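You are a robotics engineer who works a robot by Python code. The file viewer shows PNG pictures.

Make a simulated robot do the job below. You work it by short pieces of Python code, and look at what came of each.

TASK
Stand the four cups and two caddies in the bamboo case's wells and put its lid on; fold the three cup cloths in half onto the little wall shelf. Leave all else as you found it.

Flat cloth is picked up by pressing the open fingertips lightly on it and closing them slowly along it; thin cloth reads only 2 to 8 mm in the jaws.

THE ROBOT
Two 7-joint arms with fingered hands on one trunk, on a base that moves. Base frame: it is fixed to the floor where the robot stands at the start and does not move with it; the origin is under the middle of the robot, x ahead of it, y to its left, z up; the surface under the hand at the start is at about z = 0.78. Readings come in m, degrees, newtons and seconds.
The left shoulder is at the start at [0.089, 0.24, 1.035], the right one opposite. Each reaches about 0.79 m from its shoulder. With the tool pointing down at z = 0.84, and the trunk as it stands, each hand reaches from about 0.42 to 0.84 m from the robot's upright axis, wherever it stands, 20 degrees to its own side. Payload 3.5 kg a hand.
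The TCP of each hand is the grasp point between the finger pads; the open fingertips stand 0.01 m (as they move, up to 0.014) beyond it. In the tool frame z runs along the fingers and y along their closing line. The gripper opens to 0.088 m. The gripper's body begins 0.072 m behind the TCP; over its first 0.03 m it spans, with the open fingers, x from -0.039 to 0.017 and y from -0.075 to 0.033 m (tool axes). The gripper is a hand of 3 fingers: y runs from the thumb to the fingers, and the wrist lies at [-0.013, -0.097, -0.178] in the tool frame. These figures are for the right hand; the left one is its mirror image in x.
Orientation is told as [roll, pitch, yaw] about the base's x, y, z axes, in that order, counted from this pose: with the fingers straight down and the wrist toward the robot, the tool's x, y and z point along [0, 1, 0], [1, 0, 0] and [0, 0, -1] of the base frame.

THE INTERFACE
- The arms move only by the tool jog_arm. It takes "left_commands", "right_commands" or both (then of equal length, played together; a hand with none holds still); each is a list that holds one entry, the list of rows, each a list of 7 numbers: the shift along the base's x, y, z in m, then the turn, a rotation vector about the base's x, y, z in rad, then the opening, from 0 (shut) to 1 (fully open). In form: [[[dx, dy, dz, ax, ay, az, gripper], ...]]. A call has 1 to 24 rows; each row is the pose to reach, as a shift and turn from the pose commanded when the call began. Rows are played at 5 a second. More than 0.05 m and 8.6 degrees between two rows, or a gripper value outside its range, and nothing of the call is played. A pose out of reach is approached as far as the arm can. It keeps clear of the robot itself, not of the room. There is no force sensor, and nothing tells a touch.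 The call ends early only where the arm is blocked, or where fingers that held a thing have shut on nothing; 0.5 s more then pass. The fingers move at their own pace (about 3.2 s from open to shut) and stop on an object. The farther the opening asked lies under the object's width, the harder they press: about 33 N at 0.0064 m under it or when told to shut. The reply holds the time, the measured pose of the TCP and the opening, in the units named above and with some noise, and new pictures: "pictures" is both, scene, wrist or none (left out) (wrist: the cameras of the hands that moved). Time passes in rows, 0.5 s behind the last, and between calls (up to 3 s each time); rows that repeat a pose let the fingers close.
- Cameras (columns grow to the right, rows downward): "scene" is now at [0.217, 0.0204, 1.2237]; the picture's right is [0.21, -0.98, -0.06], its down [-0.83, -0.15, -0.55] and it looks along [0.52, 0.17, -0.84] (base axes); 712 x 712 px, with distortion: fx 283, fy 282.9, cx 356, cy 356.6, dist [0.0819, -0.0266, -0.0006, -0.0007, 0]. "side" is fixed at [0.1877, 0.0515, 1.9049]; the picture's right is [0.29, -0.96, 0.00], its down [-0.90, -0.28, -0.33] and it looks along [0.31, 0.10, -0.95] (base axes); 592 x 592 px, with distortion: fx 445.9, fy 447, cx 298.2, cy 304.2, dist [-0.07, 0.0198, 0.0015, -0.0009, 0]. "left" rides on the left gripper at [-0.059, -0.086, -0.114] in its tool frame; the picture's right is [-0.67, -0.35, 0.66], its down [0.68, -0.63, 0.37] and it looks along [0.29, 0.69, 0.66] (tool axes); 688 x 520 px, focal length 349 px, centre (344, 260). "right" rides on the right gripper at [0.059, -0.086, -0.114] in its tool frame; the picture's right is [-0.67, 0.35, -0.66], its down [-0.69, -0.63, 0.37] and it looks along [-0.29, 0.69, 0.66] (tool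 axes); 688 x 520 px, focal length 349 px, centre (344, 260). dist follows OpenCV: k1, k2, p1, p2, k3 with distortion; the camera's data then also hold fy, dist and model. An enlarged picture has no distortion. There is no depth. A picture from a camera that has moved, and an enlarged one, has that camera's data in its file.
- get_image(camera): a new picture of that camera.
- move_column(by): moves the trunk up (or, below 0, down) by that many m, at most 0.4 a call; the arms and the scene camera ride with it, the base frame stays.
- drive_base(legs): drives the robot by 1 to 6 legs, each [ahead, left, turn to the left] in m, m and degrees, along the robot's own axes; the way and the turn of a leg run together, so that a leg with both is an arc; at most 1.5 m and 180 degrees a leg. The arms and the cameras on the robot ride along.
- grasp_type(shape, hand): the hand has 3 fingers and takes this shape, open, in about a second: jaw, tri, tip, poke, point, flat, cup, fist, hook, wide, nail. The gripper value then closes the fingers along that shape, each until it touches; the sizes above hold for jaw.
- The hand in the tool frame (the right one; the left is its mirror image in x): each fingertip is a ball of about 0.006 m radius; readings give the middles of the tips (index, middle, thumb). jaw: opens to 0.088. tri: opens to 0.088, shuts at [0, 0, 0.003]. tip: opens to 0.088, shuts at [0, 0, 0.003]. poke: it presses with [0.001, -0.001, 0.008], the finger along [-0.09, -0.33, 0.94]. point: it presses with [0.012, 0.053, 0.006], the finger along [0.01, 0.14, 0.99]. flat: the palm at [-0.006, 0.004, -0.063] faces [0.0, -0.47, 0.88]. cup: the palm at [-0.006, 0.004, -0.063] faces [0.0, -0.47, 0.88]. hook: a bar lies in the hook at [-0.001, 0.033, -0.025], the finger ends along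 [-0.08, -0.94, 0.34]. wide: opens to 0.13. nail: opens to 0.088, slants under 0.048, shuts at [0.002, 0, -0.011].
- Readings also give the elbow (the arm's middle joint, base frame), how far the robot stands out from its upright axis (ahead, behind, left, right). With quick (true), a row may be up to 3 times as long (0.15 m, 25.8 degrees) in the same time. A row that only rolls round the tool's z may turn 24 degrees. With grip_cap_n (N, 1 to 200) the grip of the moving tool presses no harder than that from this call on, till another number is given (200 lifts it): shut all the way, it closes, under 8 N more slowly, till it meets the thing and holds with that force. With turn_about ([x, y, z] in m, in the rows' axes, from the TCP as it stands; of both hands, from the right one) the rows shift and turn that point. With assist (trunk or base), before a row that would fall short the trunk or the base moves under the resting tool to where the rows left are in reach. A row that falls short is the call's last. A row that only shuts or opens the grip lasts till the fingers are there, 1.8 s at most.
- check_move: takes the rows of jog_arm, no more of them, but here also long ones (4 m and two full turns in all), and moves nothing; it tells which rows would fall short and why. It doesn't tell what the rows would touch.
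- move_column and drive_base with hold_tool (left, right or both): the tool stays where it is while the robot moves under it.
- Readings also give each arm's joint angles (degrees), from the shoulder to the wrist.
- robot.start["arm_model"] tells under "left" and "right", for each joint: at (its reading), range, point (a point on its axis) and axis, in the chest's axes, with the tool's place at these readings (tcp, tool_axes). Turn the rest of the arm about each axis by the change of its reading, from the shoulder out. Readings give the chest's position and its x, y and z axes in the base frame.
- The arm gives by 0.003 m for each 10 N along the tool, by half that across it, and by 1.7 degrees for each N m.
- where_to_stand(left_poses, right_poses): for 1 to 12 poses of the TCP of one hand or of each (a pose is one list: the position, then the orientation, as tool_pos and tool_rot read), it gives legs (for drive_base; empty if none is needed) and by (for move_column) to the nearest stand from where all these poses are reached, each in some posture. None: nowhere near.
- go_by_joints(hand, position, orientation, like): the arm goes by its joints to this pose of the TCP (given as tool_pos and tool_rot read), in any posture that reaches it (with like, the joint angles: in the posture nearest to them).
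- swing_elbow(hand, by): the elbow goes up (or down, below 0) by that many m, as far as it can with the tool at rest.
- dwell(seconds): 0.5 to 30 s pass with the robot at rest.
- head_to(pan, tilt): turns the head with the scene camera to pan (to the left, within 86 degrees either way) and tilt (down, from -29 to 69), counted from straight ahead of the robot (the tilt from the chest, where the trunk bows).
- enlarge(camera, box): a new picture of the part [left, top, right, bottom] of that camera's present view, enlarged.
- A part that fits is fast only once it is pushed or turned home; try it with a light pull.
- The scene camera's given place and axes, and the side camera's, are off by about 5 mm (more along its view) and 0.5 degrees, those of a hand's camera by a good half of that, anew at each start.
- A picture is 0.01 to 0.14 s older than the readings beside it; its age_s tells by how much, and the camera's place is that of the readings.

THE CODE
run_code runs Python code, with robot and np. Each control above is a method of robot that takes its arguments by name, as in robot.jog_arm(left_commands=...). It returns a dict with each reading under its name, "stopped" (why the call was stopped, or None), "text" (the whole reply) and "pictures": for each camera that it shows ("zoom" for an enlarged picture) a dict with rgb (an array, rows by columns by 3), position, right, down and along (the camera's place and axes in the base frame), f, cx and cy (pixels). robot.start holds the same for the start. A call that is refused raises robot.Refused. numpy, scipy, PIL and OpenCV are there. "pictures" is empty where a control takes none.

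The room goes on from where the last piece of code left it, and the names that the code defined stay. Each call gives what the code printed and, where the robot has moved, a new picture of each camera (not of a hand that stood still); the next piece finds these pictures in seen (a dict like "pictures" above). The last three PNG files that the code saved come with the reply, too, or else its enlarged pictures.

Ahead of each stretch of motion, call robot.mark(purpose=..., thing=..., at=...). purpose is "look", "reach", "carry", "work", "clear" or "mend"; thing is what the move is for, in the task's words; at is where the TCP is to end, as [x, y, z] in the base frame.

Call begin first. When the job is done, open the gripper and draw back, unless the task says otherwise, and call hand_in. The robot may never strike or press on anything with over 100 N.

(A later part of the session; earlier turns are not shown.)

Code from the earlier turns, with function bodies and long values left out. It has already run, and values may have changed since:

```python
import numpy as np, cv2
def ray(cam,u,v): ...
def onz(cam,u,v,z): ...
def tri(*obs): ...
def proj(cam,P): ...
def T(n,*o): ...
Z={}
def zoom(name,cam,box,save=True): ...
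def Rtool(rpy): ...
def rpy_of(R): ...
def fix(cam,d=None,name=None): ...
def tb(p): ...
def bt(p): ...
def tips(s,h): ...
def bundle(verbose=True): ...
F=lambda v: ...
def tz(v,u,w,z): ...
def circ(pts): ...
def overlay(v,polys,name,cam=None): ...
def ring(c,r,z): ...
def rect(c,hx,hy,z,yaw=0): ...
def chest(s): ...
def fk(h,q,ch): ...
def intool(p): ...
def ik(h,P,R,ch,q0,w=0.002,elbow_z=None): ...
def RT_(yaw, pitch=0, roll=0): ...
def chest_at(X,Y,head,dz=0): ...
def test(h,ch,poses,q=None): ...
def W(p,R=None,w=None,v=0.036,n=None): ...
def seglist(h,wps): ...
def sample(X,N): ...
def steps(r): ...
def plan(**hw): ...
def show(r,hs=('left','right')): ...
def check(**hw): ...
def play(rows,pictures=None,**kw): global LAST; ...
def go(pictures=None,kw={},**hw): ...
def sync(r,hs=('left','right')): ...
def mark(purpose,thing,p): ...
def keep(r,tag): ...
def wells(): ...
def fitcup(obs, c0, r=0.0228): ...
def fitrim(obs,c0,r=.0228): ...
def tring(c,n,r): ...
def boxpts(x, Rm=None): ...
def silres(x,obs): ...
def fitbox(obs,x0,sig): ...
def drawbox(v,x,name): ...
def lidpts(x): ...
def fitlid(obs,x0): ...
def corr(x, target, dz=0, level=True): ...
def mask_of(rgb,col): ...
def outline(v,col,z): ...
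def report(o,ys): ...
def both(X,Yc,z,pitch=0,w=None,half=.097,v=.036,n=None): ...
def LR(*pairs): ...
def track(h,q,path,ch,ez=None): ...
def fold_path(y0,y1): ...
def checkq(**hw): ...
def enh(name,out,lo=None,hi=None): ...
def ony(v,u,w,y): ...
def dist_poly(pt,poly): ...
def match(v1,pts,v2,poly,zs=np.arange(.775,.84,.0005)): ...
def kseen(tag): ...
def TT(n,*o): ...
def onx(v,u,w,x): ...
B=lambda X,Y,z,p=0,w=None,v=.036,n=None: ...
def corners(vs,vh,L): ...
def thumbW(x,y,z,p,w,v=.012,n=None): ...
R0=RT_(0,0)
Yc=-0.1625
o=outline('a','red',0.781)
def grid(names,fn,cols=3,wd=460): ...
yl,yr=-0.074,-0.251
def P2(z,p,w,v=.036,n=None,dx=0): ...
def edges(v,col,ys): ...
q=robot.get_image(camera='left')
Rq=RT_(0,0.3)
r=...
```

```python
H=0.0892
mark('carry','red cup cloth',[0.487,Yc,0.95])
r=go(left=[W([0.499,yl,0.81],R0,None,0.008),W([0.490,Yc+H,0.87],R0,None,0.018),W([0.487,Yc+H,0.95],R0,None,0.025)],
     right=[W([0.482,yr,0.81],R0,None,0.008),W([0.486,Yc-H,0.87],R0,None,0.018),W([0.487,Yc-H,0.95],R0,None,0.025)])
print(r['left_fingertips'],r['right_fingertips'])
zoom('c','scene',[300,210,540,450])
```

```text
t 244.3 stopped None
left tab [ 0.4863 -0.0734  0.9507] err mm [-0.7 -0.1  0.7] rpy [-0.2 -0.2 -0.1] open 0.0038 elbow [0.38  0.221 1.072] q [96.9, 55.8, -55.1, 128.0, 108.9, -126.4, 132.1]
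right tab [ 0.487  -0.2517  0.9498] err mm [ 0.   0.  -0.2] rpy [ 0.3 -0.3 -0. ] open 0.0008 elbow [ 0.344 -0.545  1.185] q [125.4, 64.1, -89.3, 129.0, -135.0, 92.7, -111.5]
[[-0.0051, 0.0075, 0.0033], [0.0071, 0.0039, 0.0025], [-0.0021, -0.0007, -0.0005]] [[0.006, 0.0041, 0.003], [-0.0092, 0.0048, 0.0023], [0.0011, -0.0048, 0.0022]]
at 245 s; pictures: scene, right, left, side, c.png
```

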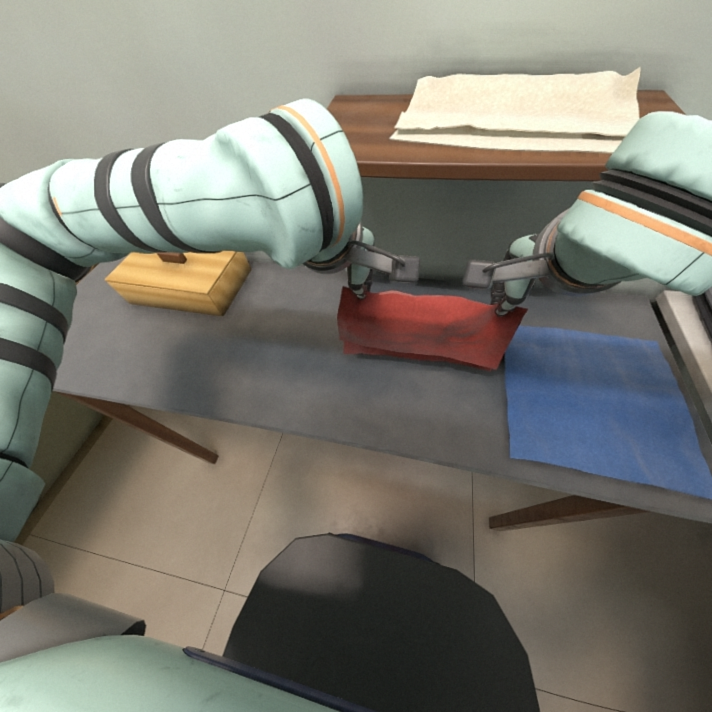

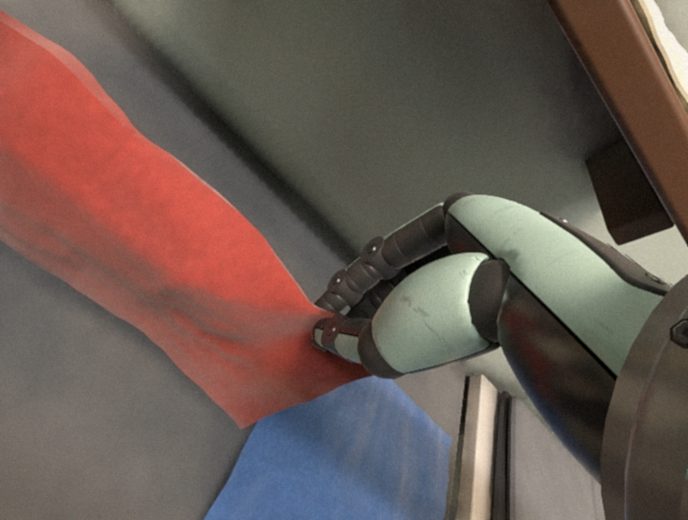

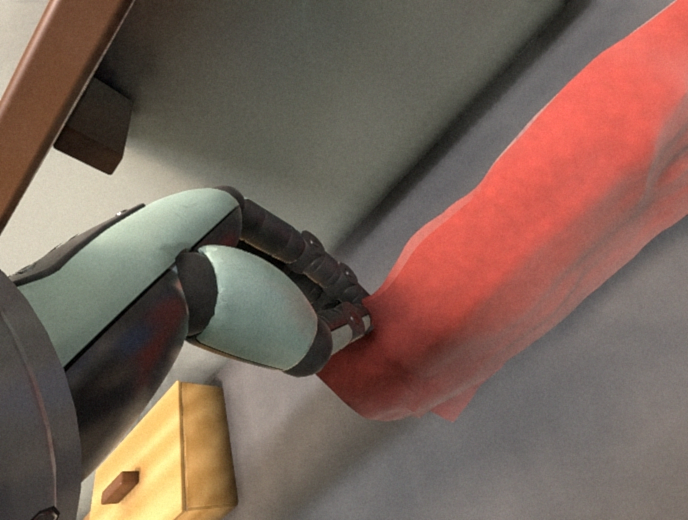

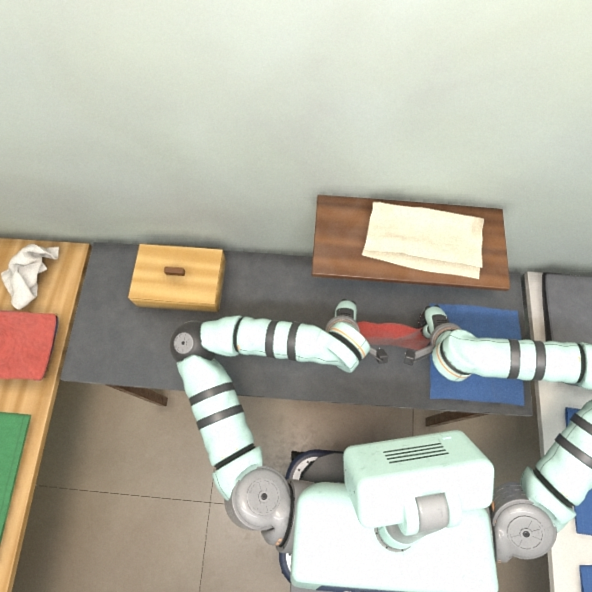

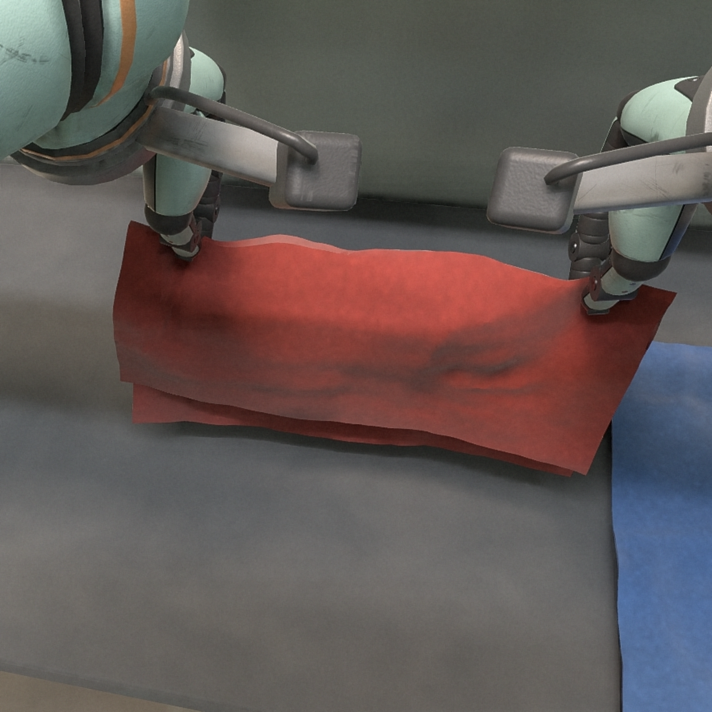

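```python
kseen('s3')
TT('farL',('c',133,422),('s3_left',456,421))
TT('nearL',('c',120,379),('s3_left',419,415))
TT('nearR',('c',587,475),('s3_right',242,428))
zoom('l','left',[340,330,520,466])
zoom('r','right',[150,320,330,456])
```

```text
farL [ 0.4668 -0.0436  0.8254] [0.0006, 0.0006]
nearL [ 0.4717 -0.038   0.8589] [0.0001, 0.0001]
nearR [ 0.4628 -0.2789  0.8473] [0.0004, 0.0004]
at 245 s; pictures: l.png, r.png
```

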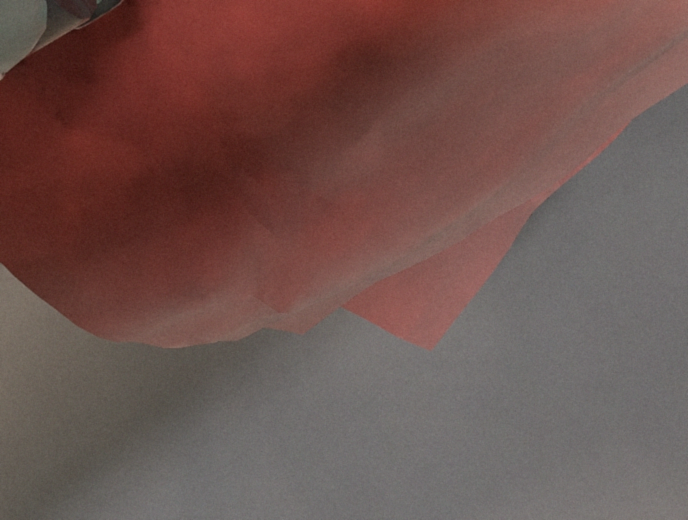

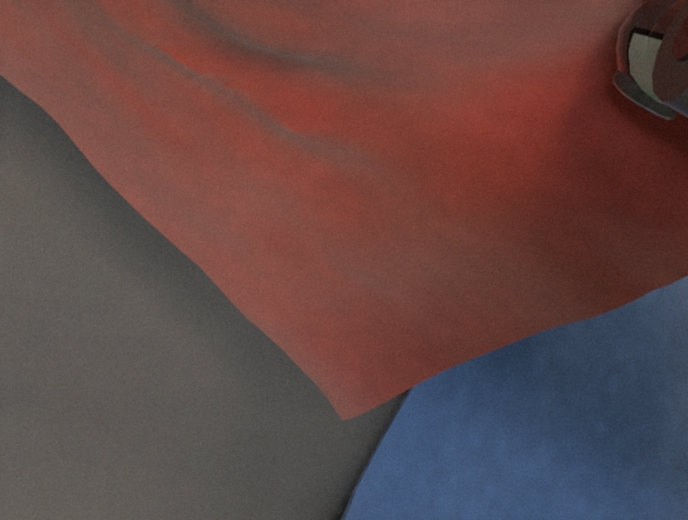

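```python
YS=-0.213;yl,yr=YS+H,YS-H
def Q(l,r_,p=4,w=None,v=.036,n=None): return W([l[0],yl,l[1]],RT_(0,p),w,v,n),W([r_[0],yr,r_[1]],RT_(0,p),w,v,n)
pw=LR(B(0.487,-0.18,1.08,0,None,0.035),B(0.492,-0.2,1.19,2,None,0.035),B(0.53,YS,1.240,4,None,0.025),Q((0.604,1.232),(0.588,1.238),4,None,0.018))
checkq(**pw)
mark('carry','red cup cloth',[0.596,YS,1.235])
r=go(**pw)
zoom('a','side',[310,170,510,330])
zoom('b','scene',[335,0,695,200])
```

```text
16 every row is in reach
t 249.2 stopped None
left tab [ 0.6042 -0.1247  1.233 ] err mm [ 0.2 -0.9  1. ] rpy [ 0.1 -4.  -0.1] open 0.0038 elbow [0.373 0.072 1.219] q [132.3, 34.3, -48.9, 58.2, 113.9, -133.8, 95.7]
right tab [ 0.5874 -0.303   1.2376] err mm [-0.6 -0.8 -0.4] rpy [ 0.3 -4.3  0.2] open 0.0008 elbow [ 0.3   -0.502  1.273] q [148.6, 59.4, -87.9, 73.7, -115.8, 105.3, -167.3]
at 250 s; pictures: scene, right, left, side, a.png, b.png
```

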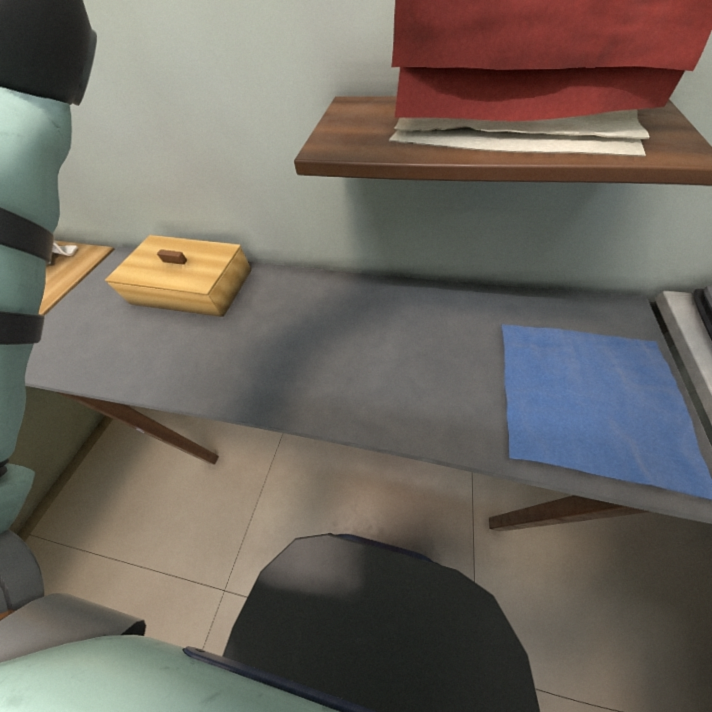

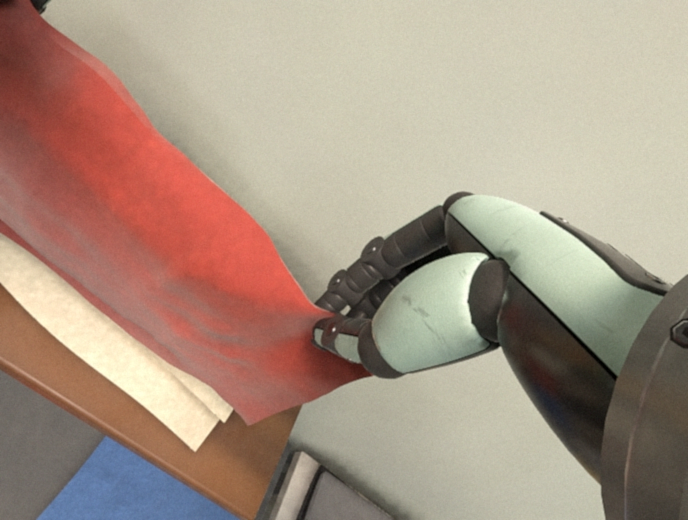

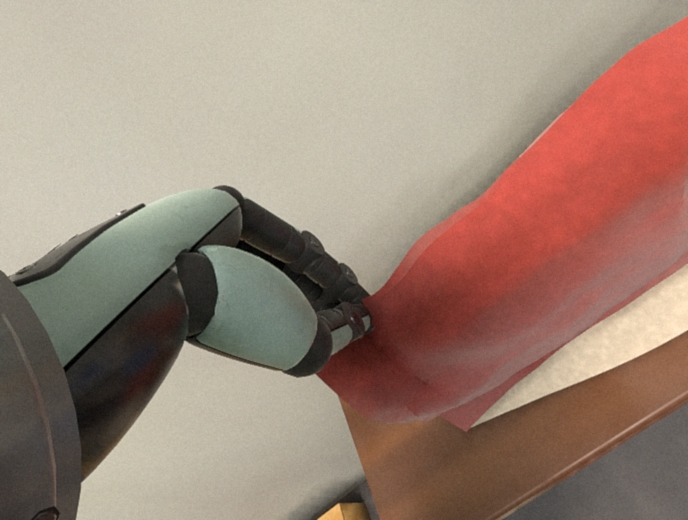

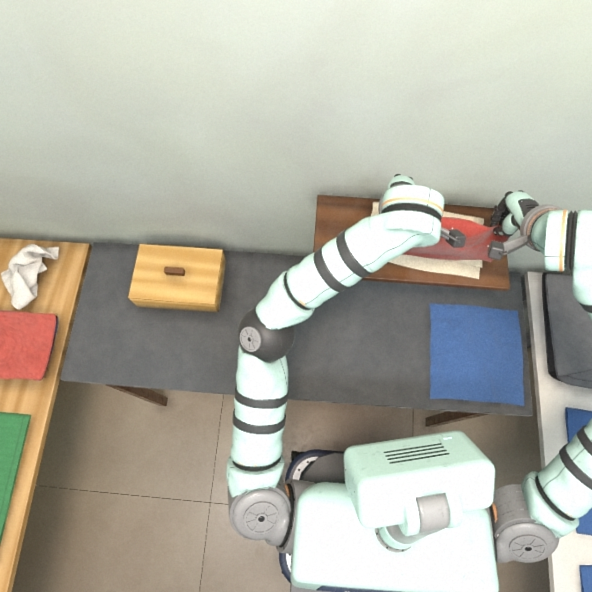

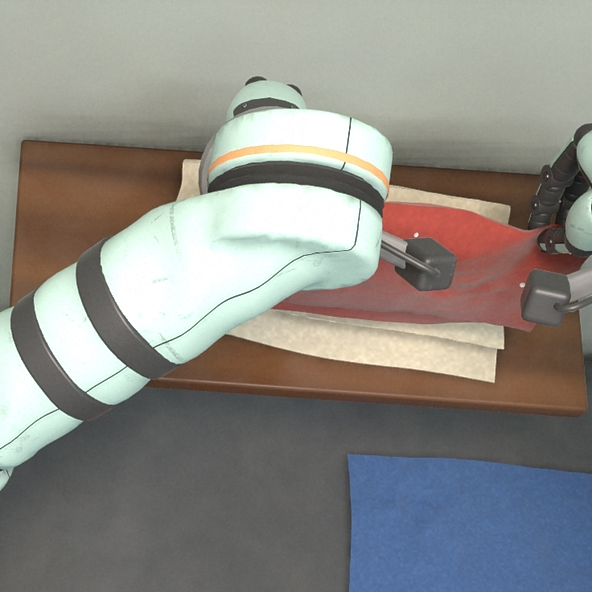

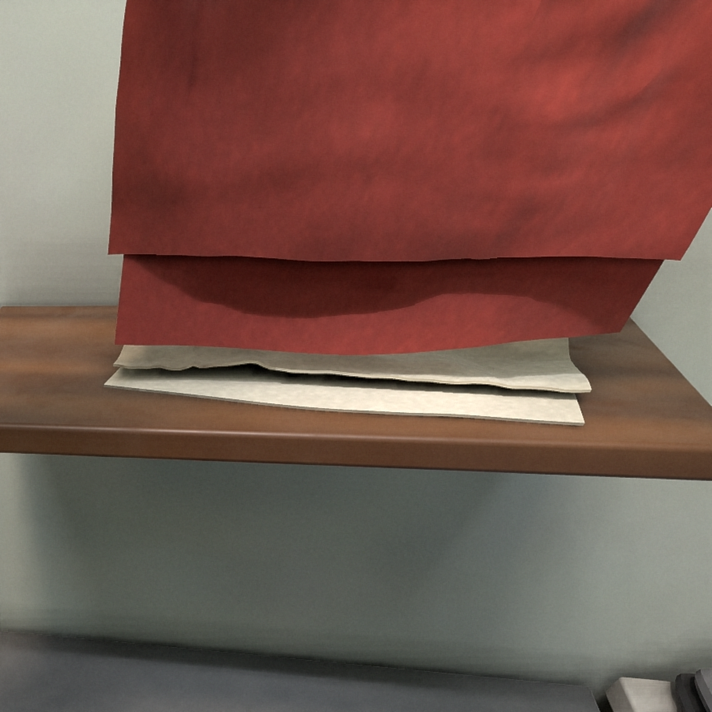

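```python
kseen('s4')
fl=TT('farL',('b',116,344),('s4_left',466,431))
nr=TT('nearR',('b',681,260),('s4_right',249,425),('a',530,332))
print('nearL',onx('b',108,254,0.588) if False else ony('b',108,254,-0.089))
for X in (.57,.58,.59): print('farR',X,onx('b',621,332,X))
print('farR by y',ony('b',621,332,-0.331))
print('far mid',[onx('b',350,356,X) for X in (.57,.58)])
```

```text
farL [ 0.5851 -0.0972  1.1036] [0.0008, 0.0008]
nearR [ 0.5735 -0.3306  1.1376] [0.0013, 0.0012, 0.0004]
nearL [ 0.6073 -0.089   1.1339]
farR 0.57 [ 0.57   -0.3226  1.1148]
farR 0.58 [ 0.58   -0.3276  1.1117]
farR 0.59 [ 0.59   -0.3325  1.1085]
farR by y [ 0.5869 -0.331   1.1095]
far mid [array([ 0.57  , -0.2146,  1.1047]), array([ 0.58  , -0.2165,  1.1012])]
at 250 s; pictures: none, as the robot has not moved
```

```python
mark('work','red cup cloth',[0.61,YS,1.185])
r=go(**LR(Q((0.602,1.213),(0.577,1.224),4,None,0.01),Q((0.611,1.199),(0.589,1.209),4,None,0.009),Q((0.619,1.178),(0.601,1.188),4,None,0.009)))
zoom('a','side',[310,170,510,330])
zoom('b','scene',[335,0,695,200])
```

```text
t 251.9 stopped None
left tab [ 0.6183 -0.1243  1.1783] err mm [-0.7 -0.5  0.3] rpy [ 0.2 -4.  -0.1] open 0.0038 elbow [0.389 0.093 1.185] q [124.7, 36.7, -49.8, 68.0, 110.0, -129.1, 97.7]
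right tab [ 0.6008 -0.3023  1.1878] err mm [-0.2 -0.1 -0.2] rpy [ 0.3 -4.3  0.2] open 0.0008 elbow [ 0.312 -0.518  1.252] q [142.8, 61.9, -86.8, 81.6, -117.0, 99.5, -159.7]
at 252 s; pictures: scene, right, left, side, a.png, b.png
```

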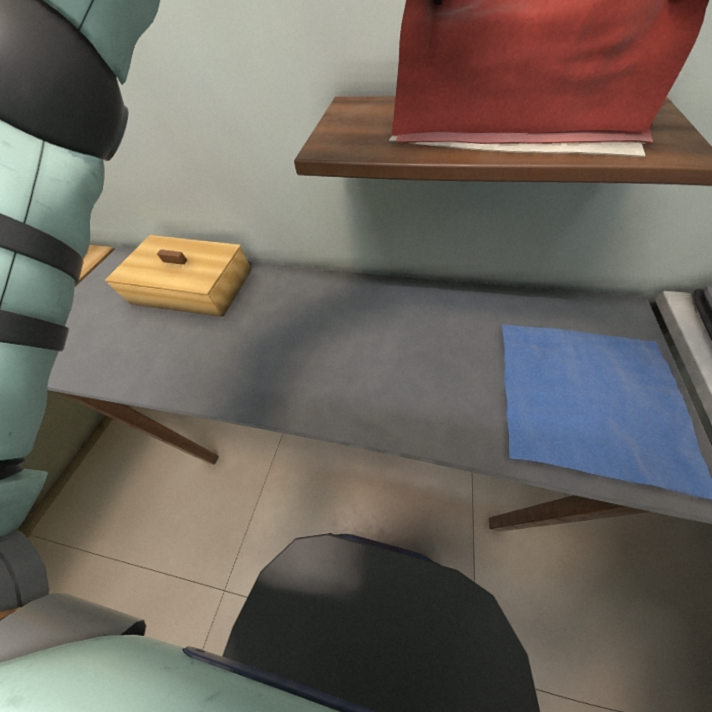

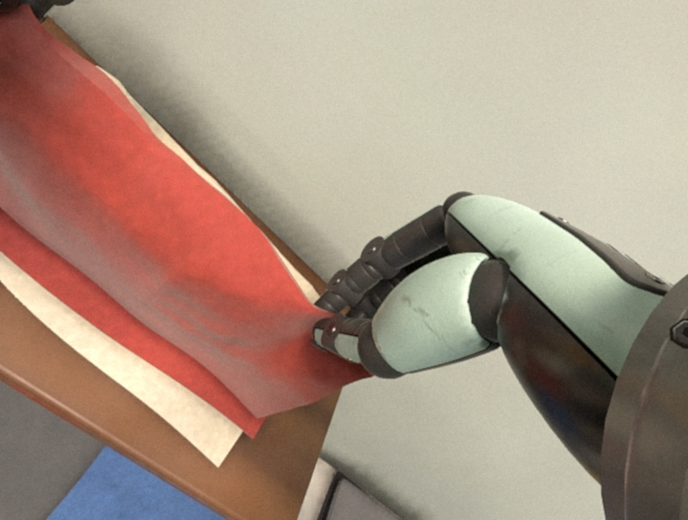

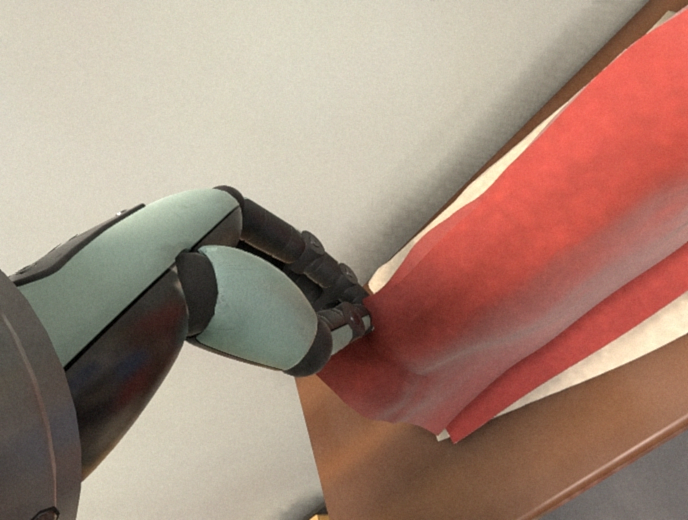

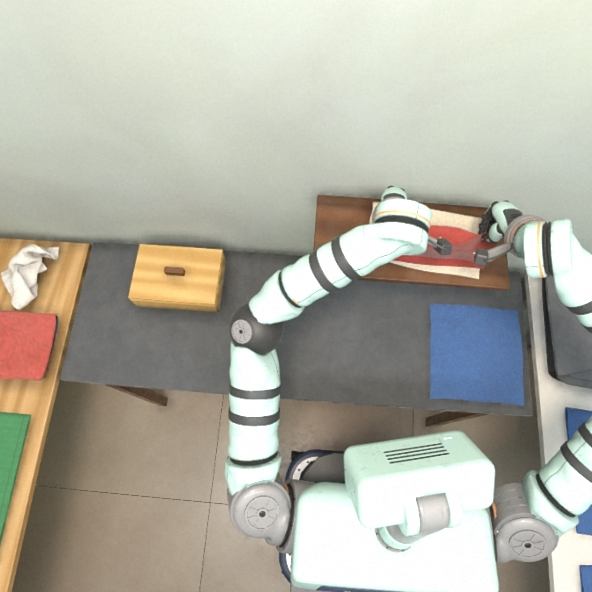

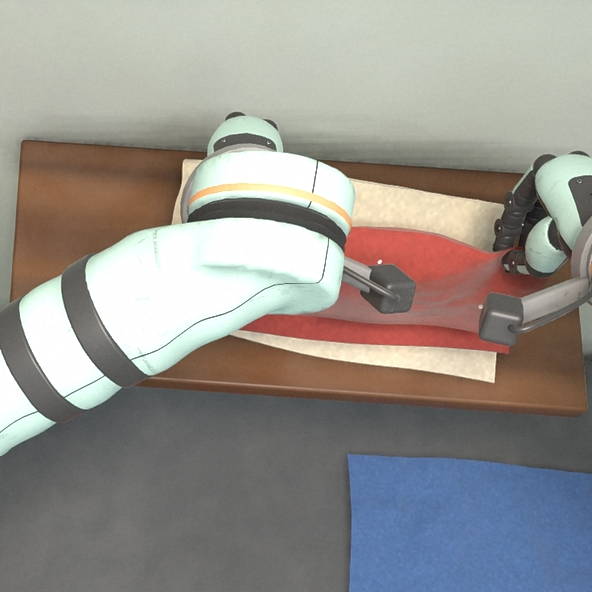

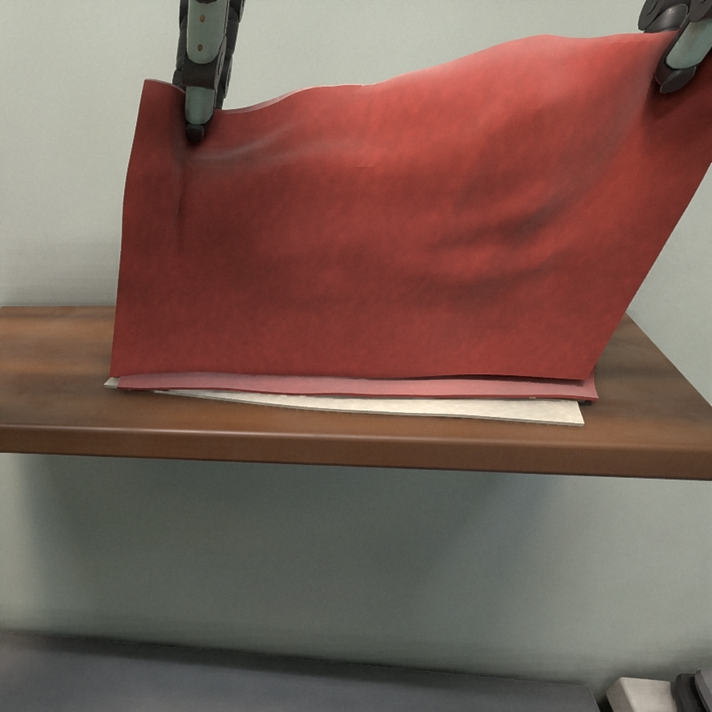

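```python
mark('work','red cup cloth',[0.678,YS,1.126])
r=go(**LR(Q((0.644,1.161),(0.631,1.171),4,None,0.011),Q((0.667,1.141),(0.656,1.151),4,None,0.011),Q((0.683,1.121),(0.674,1.130),4,None,0.009)))
zoom('a','side',[310,170,510,330])
zoom('b','scene',[335,0,695,200])
```

```text
t 254.5 stopped None
left tab [ 0.6832 -0.124   1.1216] err mm [ 0.2 -0.2  0.6] rpy [ 0.3 -3.9 -0.2] open 0.0038 elbow [0.404 0.073 1.149] q [118.7, 31.3, -48.9, 57.4, 94.2, -115.2, 82.8]
right tab [ 0.6741 -0.3026  1.1298] err mm [ 0.1 -0.4 -0.2] rpy [ 0.3 -4.3  0.2] open 0.0008 elbow [ 0.35  -0.496  1.219] q [133.3, 55.4, -86.8, 71.2, -117.5, 89.2, -160.0]
at 255 s; pictures: scene, right, left, side, a.png, b.png
```

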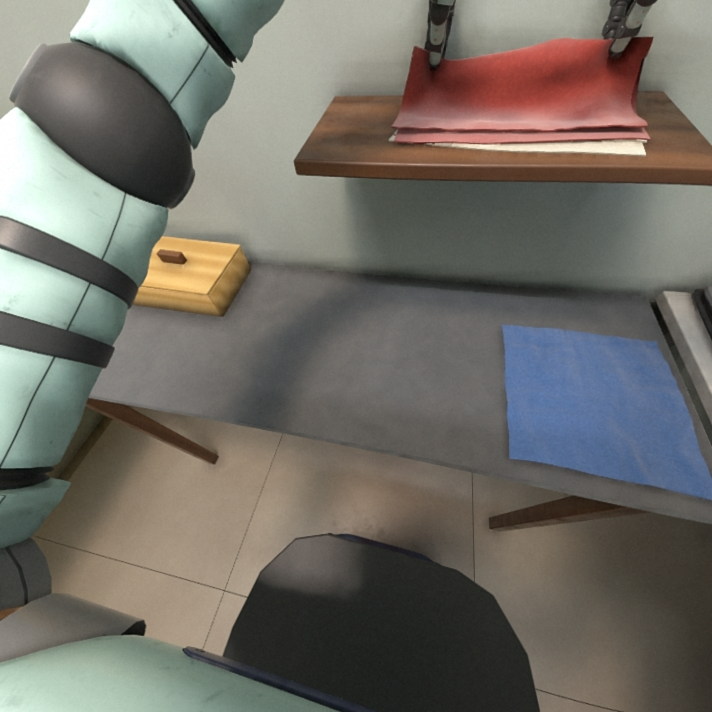

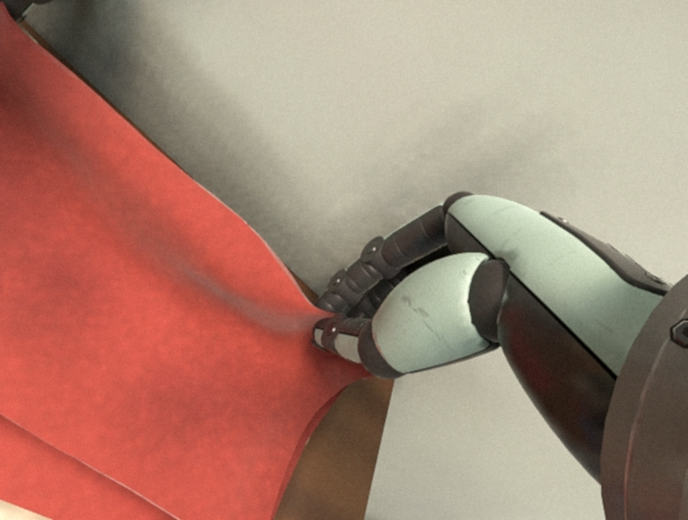

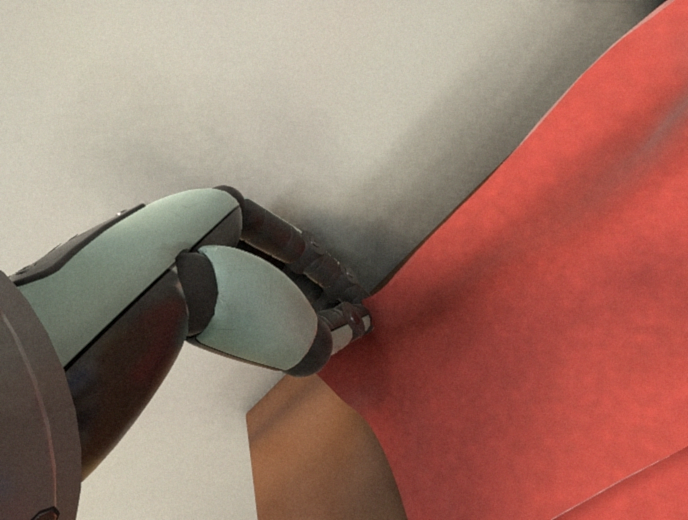

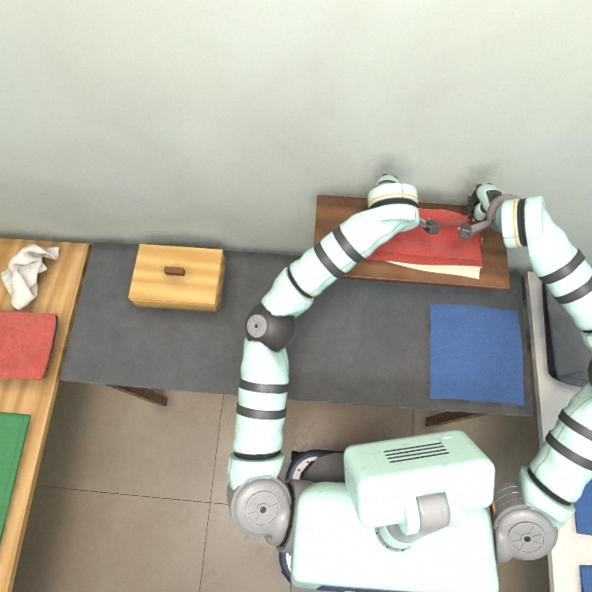

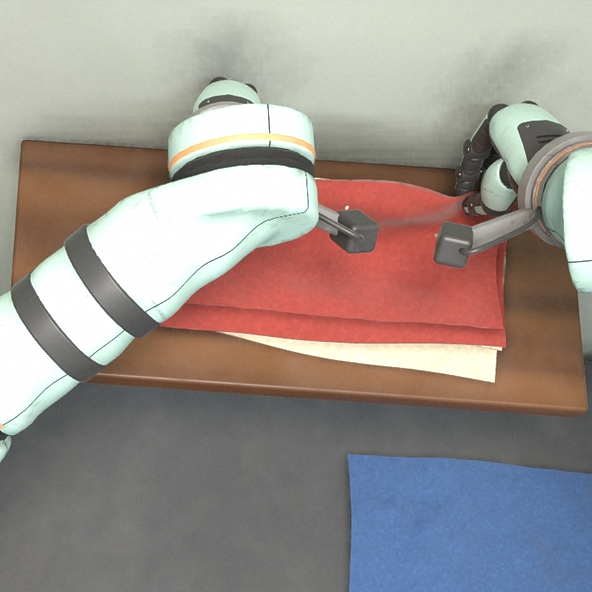

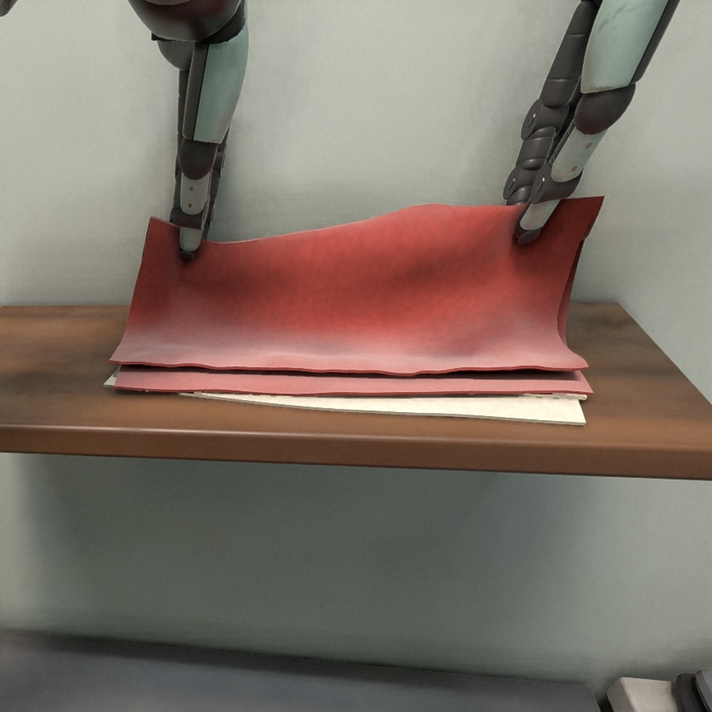

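```python
mark('work','red cup cloth',[0.684,YS,1.116])
a=Q((0.686,1.113),(0.683,1.119),5,None,0.006)
r=go(**LR(a))
mark('clear','red cup cloth',[0.68,YS,1.145])
r=go(**LR(Q((0.685,1.113),(0.682,1.119),5,0.026,n=5),Q((0.683,1.140),(0.680,1.146),5,0.028,0.01)))
zoom('a','side',[310,170,510,330])
zoom('b','scene',[335,0,695,200])
```

```text
t 255.5 stopped None
left tab [ 0.686  -0.1247  1.1137] err mm [ 0.  -0.9  0.7] rpy [ 0.1 -4.7 -0.2] open 0.0038 elbow [0.406 0.077 1.143] q [117.4, 31.7, -49.1, 59.2, 92.7, -113.8, 83.1]
right tab [ 0.683  -0.3023  1.1186] err mm [-0.  -0.1 -0.4] rpy [ 0.2 -5.3 -0.2] open 0.0008 elbow [ 0.354 -0.496  1.213] q [131.8, 55.1, -86.8, 71.6, -118.7, 87.0, -157.9]
t 259.7 stopped None
left tab [ 0.6829 -0.1237  1.1406] err mm [-0.1  0.1  0.6] rpy [ 0.1 -4.9 -0.1] open 0.0273 elbow [0.401 0.068 1.159] q [120.8, 30.7, -48.3, 54.8, 93.9, -115.4, 81.4]
right tab [ 0.68   -0.3028  1.1461] err mm [ 0.  -0.6  0.1] rpy [ 0.2 -5.4 -0.2] open 0.0273 elbow [ 0.351 -0.487  1.224] q [134.6, 53.9, -87.1, 67.4, -117.4, 89.6, -162.0]
at 260 s; pictures: scene, right, left, side, a.png, b.png
```

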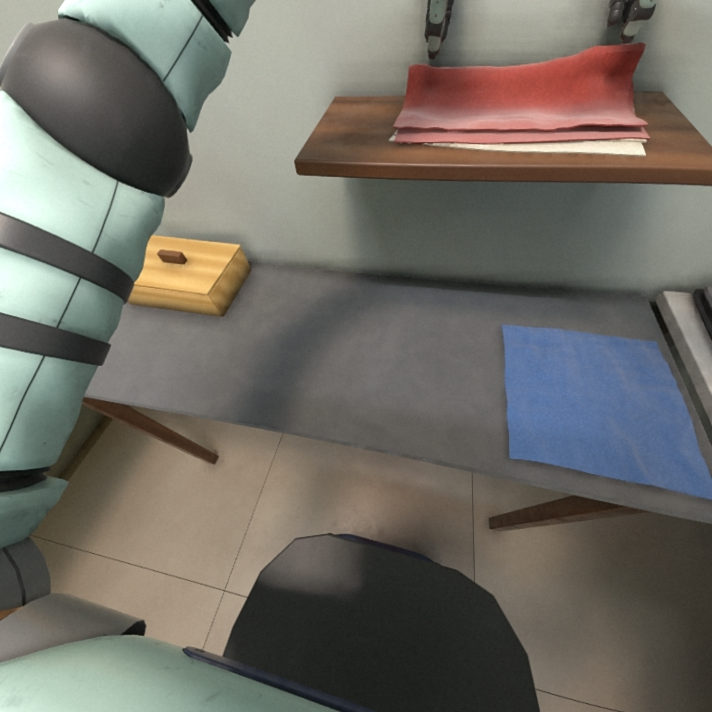

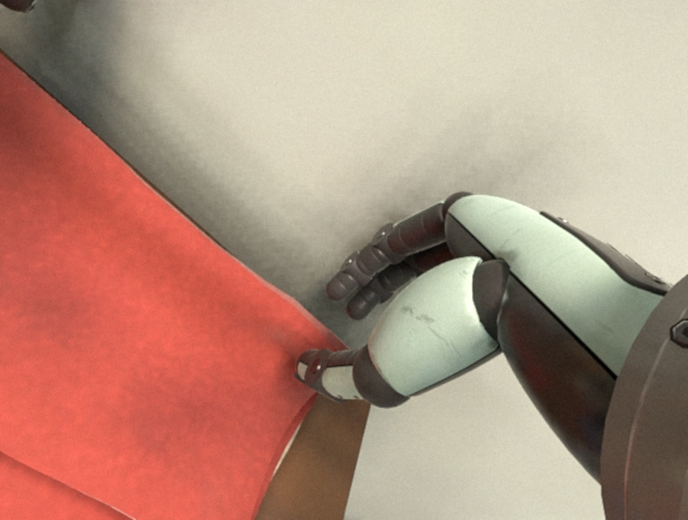

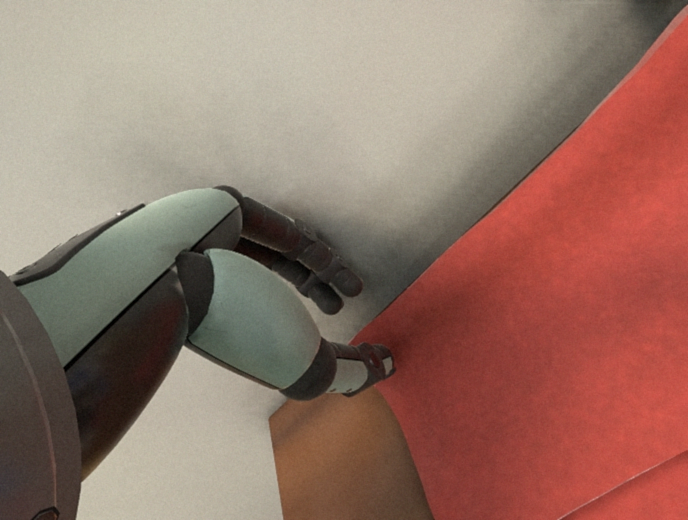

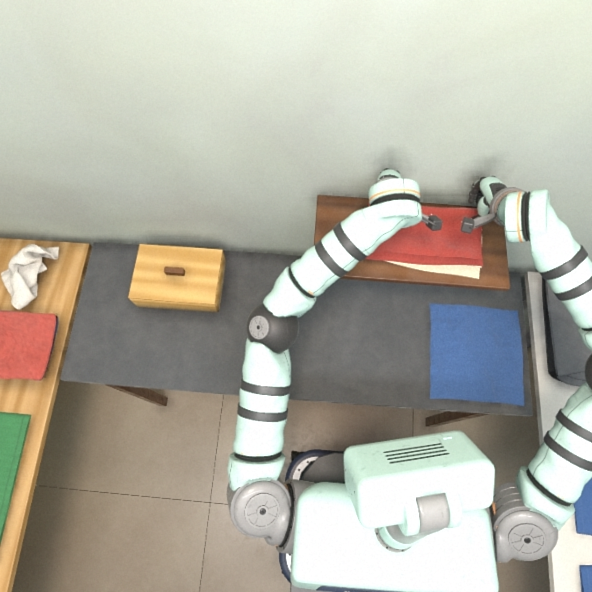

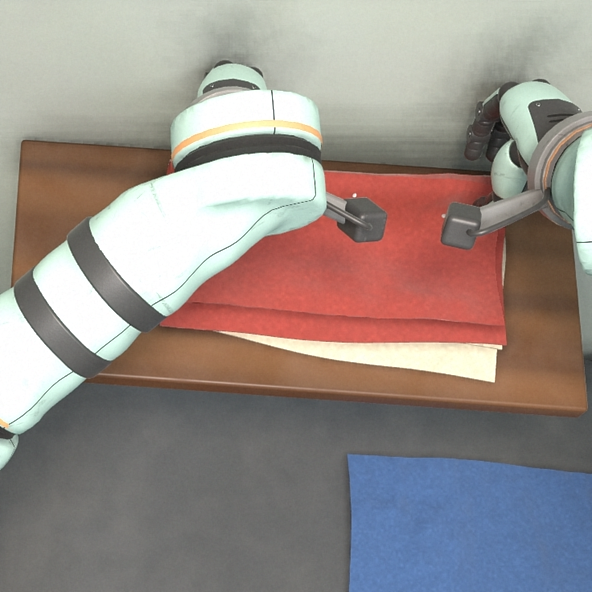

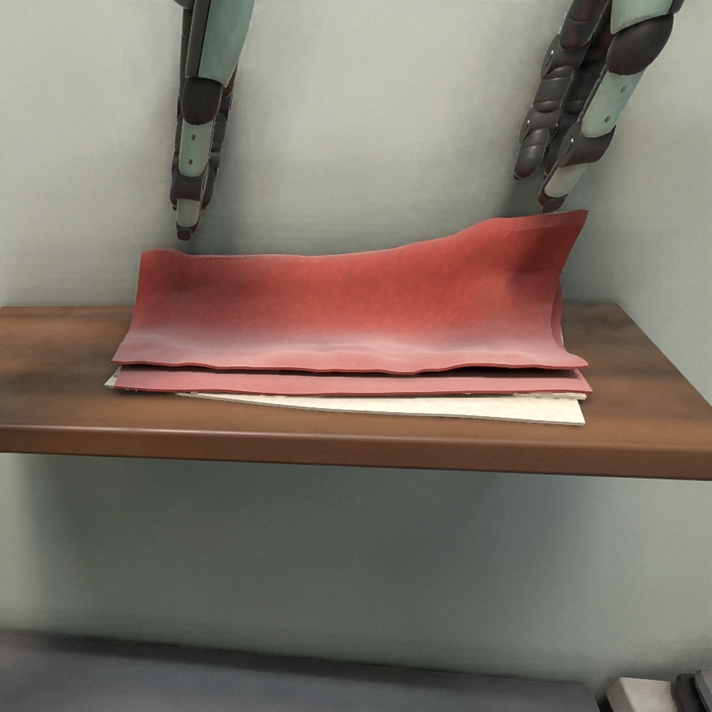

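```python
kseen('s5')
TT('creaseR',('b',587,210),('s5_right',345,352))
def prof(v_front,pts,v_top,col):
    # height of a silhouette point: intersect with the far outline seen from above
    m=mask_of(Z[v_top]['rgb'],col);cam=F(v_top)
    for u,w in pts:
        best=None
        for X in np.arange(0.62,0.73,0.001):
            p=onx(v_front,u,w,X);a,b=proj(cam,bt(p))[:2]
            if 0<=b<m.shape[0] and 0<=a<m.shape[1] and m[int(b),int(a)]: best=p
        print(u,w,best)
prof('b',[(330,257),(400,247),(450,236),(490,220)],'a','red')
print('creaseL',[onx('b',141,251,X) for X in (.69,.70,.71)])
print('edges',tz('b',114,388,1.085),tz('b',111,362,1.092),tz('b',592,392,1.093),tz('b',587,365,1.10))
zoom('d','side',[415,285,545,415]);o=outline('d','blue',0.781);report(o,[-.33,-.35,-.43,-.52,-.54])
zoom('e','scene',[490,300,712,522]);o=outline('e','blue',0.781);report(o,[-.33,-.35,-.43,-.52])
```

```text
creaseR [ 0.689  -0.3275  1.1283] [0.0025, 0.0025]
Traceback (most recent call last):
  File "code120", line 12, in <module>
    prof('b',[(330,257),(400,247),(450,236),(490,220)],'a','red')
    ~~~~^^^^^^^^^^^^^^^^^^^^^^^^^^^^^^^^^^^^^^^^^^^^^^^^^^^^^^^^^
  File "code120", line 9, in prof
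    p=onx(v_front,u,w,X);a,b=proj(cam,bt(p))[:2]
                         ^^^
ValueError: not enough values to unpack (expected 2, got 1)
at 260 s; pictures: none, as the robot has not moved
```

```python
def prof(v_front,pts,v_top,col):
    m=mask_of(Z[v_top]['rgb'],col);cam=F(v_top)
    for u,w in pts:
        best=None
        for X in np.arange(0.62,0.73,0.001):
            p=onx(v_front,u,w,X);a,b=np.ravel(proj(cam,bt(p)))[:2]
            if 0<=b<m.shape[0] and 0<=a<m.shape[1] and m[int(b),int(a)]: best=p
        print(u,w,best)
prof('b',[(330,257),(400,247),(450,236),(490,220)],'a','red')
print('creaseL',[onx('b',141,251,X) for X in (.69,.70,.71)])
print('edges',tz('b',114,388,1.085),tz('b',111,362,1.092),tz('b',592,392,1.093),tz('b',587,365,1.10))
zoom('d','side',[415,285,545,415]);o=outline('d','blue',0.781);report(o,[-.33,-.35,-.43,-.52,-.54])
zoom('e','scene',[490,300,712,522]);o=outline('e','blue',0.781);report(o,[-.33,-.35,-.43,-.52])
```

```text
330 257 [ 0.699  -0.2096  1.1096]
400 247 [ 0.696  -0.2462  1.1142]
450 236 [ 0.694  -0.27    1.1189]
490 220 [ 0.69   -0.2858  1.1259]
creaseL [array([ 0.69  , -0.0971,  1.1157]), array([ 0.7   , -0.0961,  1.1133]), array([ 0.71 , -0.095,  1.111])]
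edges [ 0.5795 -0.0984  1.085 ] [ 0.5941 -0.0942  1.092 ] [ 0.5674 -0.3251  1.093 ] [ 0.5775 -0.3209  1.1   ]
  y -0.330: 0.3620 0.6118 mid 0.4869 len 0.2498
  y -0.350: 0.3631 0.6122 mid 0.4876 len 0.2491
  y -0.430: 0.3624 0.6150 mid 0.4887 len 0.2526
  y -0.520: 0.3614 0.6107 mid 0.4860 len 0.2494
  y -0.540: 0.3601 0.6107 mid 0.4854 len 0.2506
  sides -0.3141 -0.5573
  y -0.330: 0.3627 0.6136 mid 0.4881 len 0.2508
  y -0.350: 0.3642 0.6138 mid 0.4890 len 0.2496
  y -0.430: 0.3635 0.6166 mid 0.4901 len 0.2530
  y -0.520: 0.3624 0.6125 mid 0.4875 len 0.2501
  sides -0.3149 -0.5608
at 260 s; pictures: d.png, e.png
```

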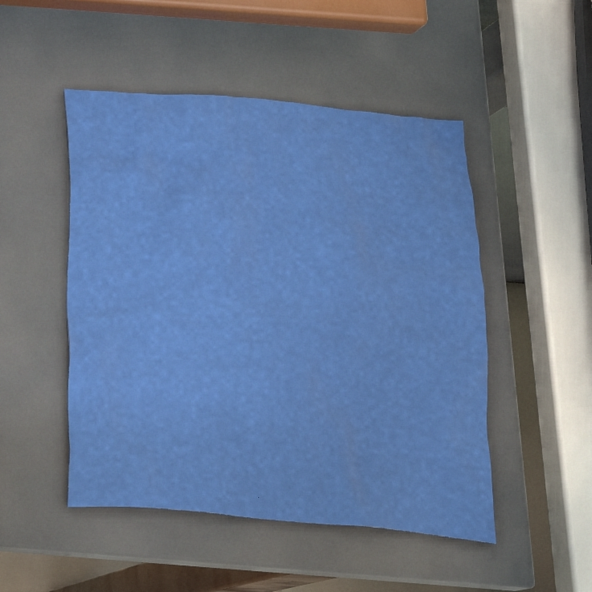

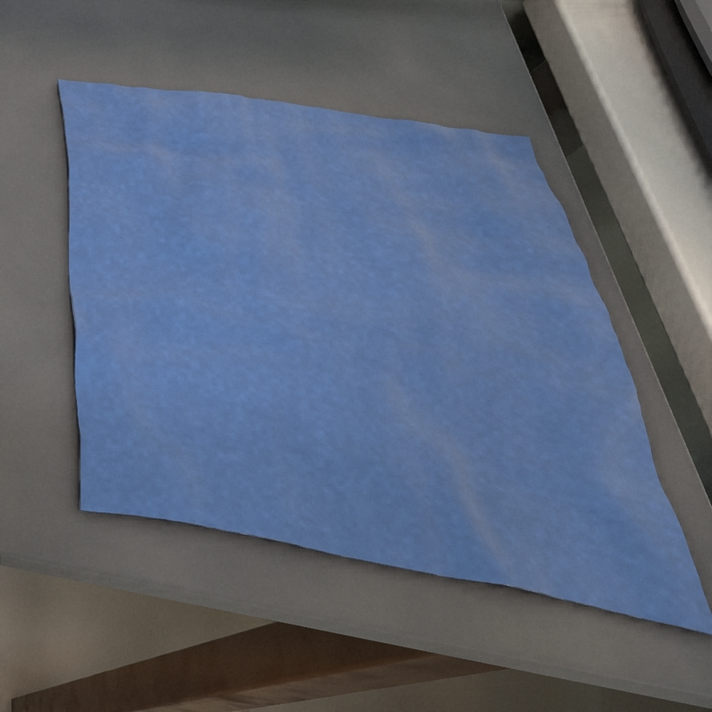

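```python
Yb=-0.436;H=0.0885
yl,yr=YS+0.0892,YS-0.0892
def PB(x,z,p,w,v=.036,n=None): return W([x+0.001,Yb+H,z],RT_(0,p),w,v,n),W([x-0.001,Yb-H,z],RT_(0,p),w,v,n)
pw=LR(Q((0.665,1.163),(0.665,1.165),4,0.034,0.02),B(0.56,-0.235,1.165,2,0.05,0.04),B(0.475,-0.32,1.12,0,0.058,0.045),B(0.465,-0.41,0.97,0,0.058,0.047),PB(0.470,0.84,0.3,0.058,0.044),PB(0.470,0.797,0.3,0.058,0.02),PB(0.470,0.7883,0.3,0.058,0.005))
checkq(**pw)
zoom('f','scene',[620,260,712,352]);zoom('g','side',[500,255,592,347]);zoom('h','side',[492,380,592,480])
```

```text
23 every row is in reach
at 260 s; pictures: scene, side, f.png, g.png, h.png
```

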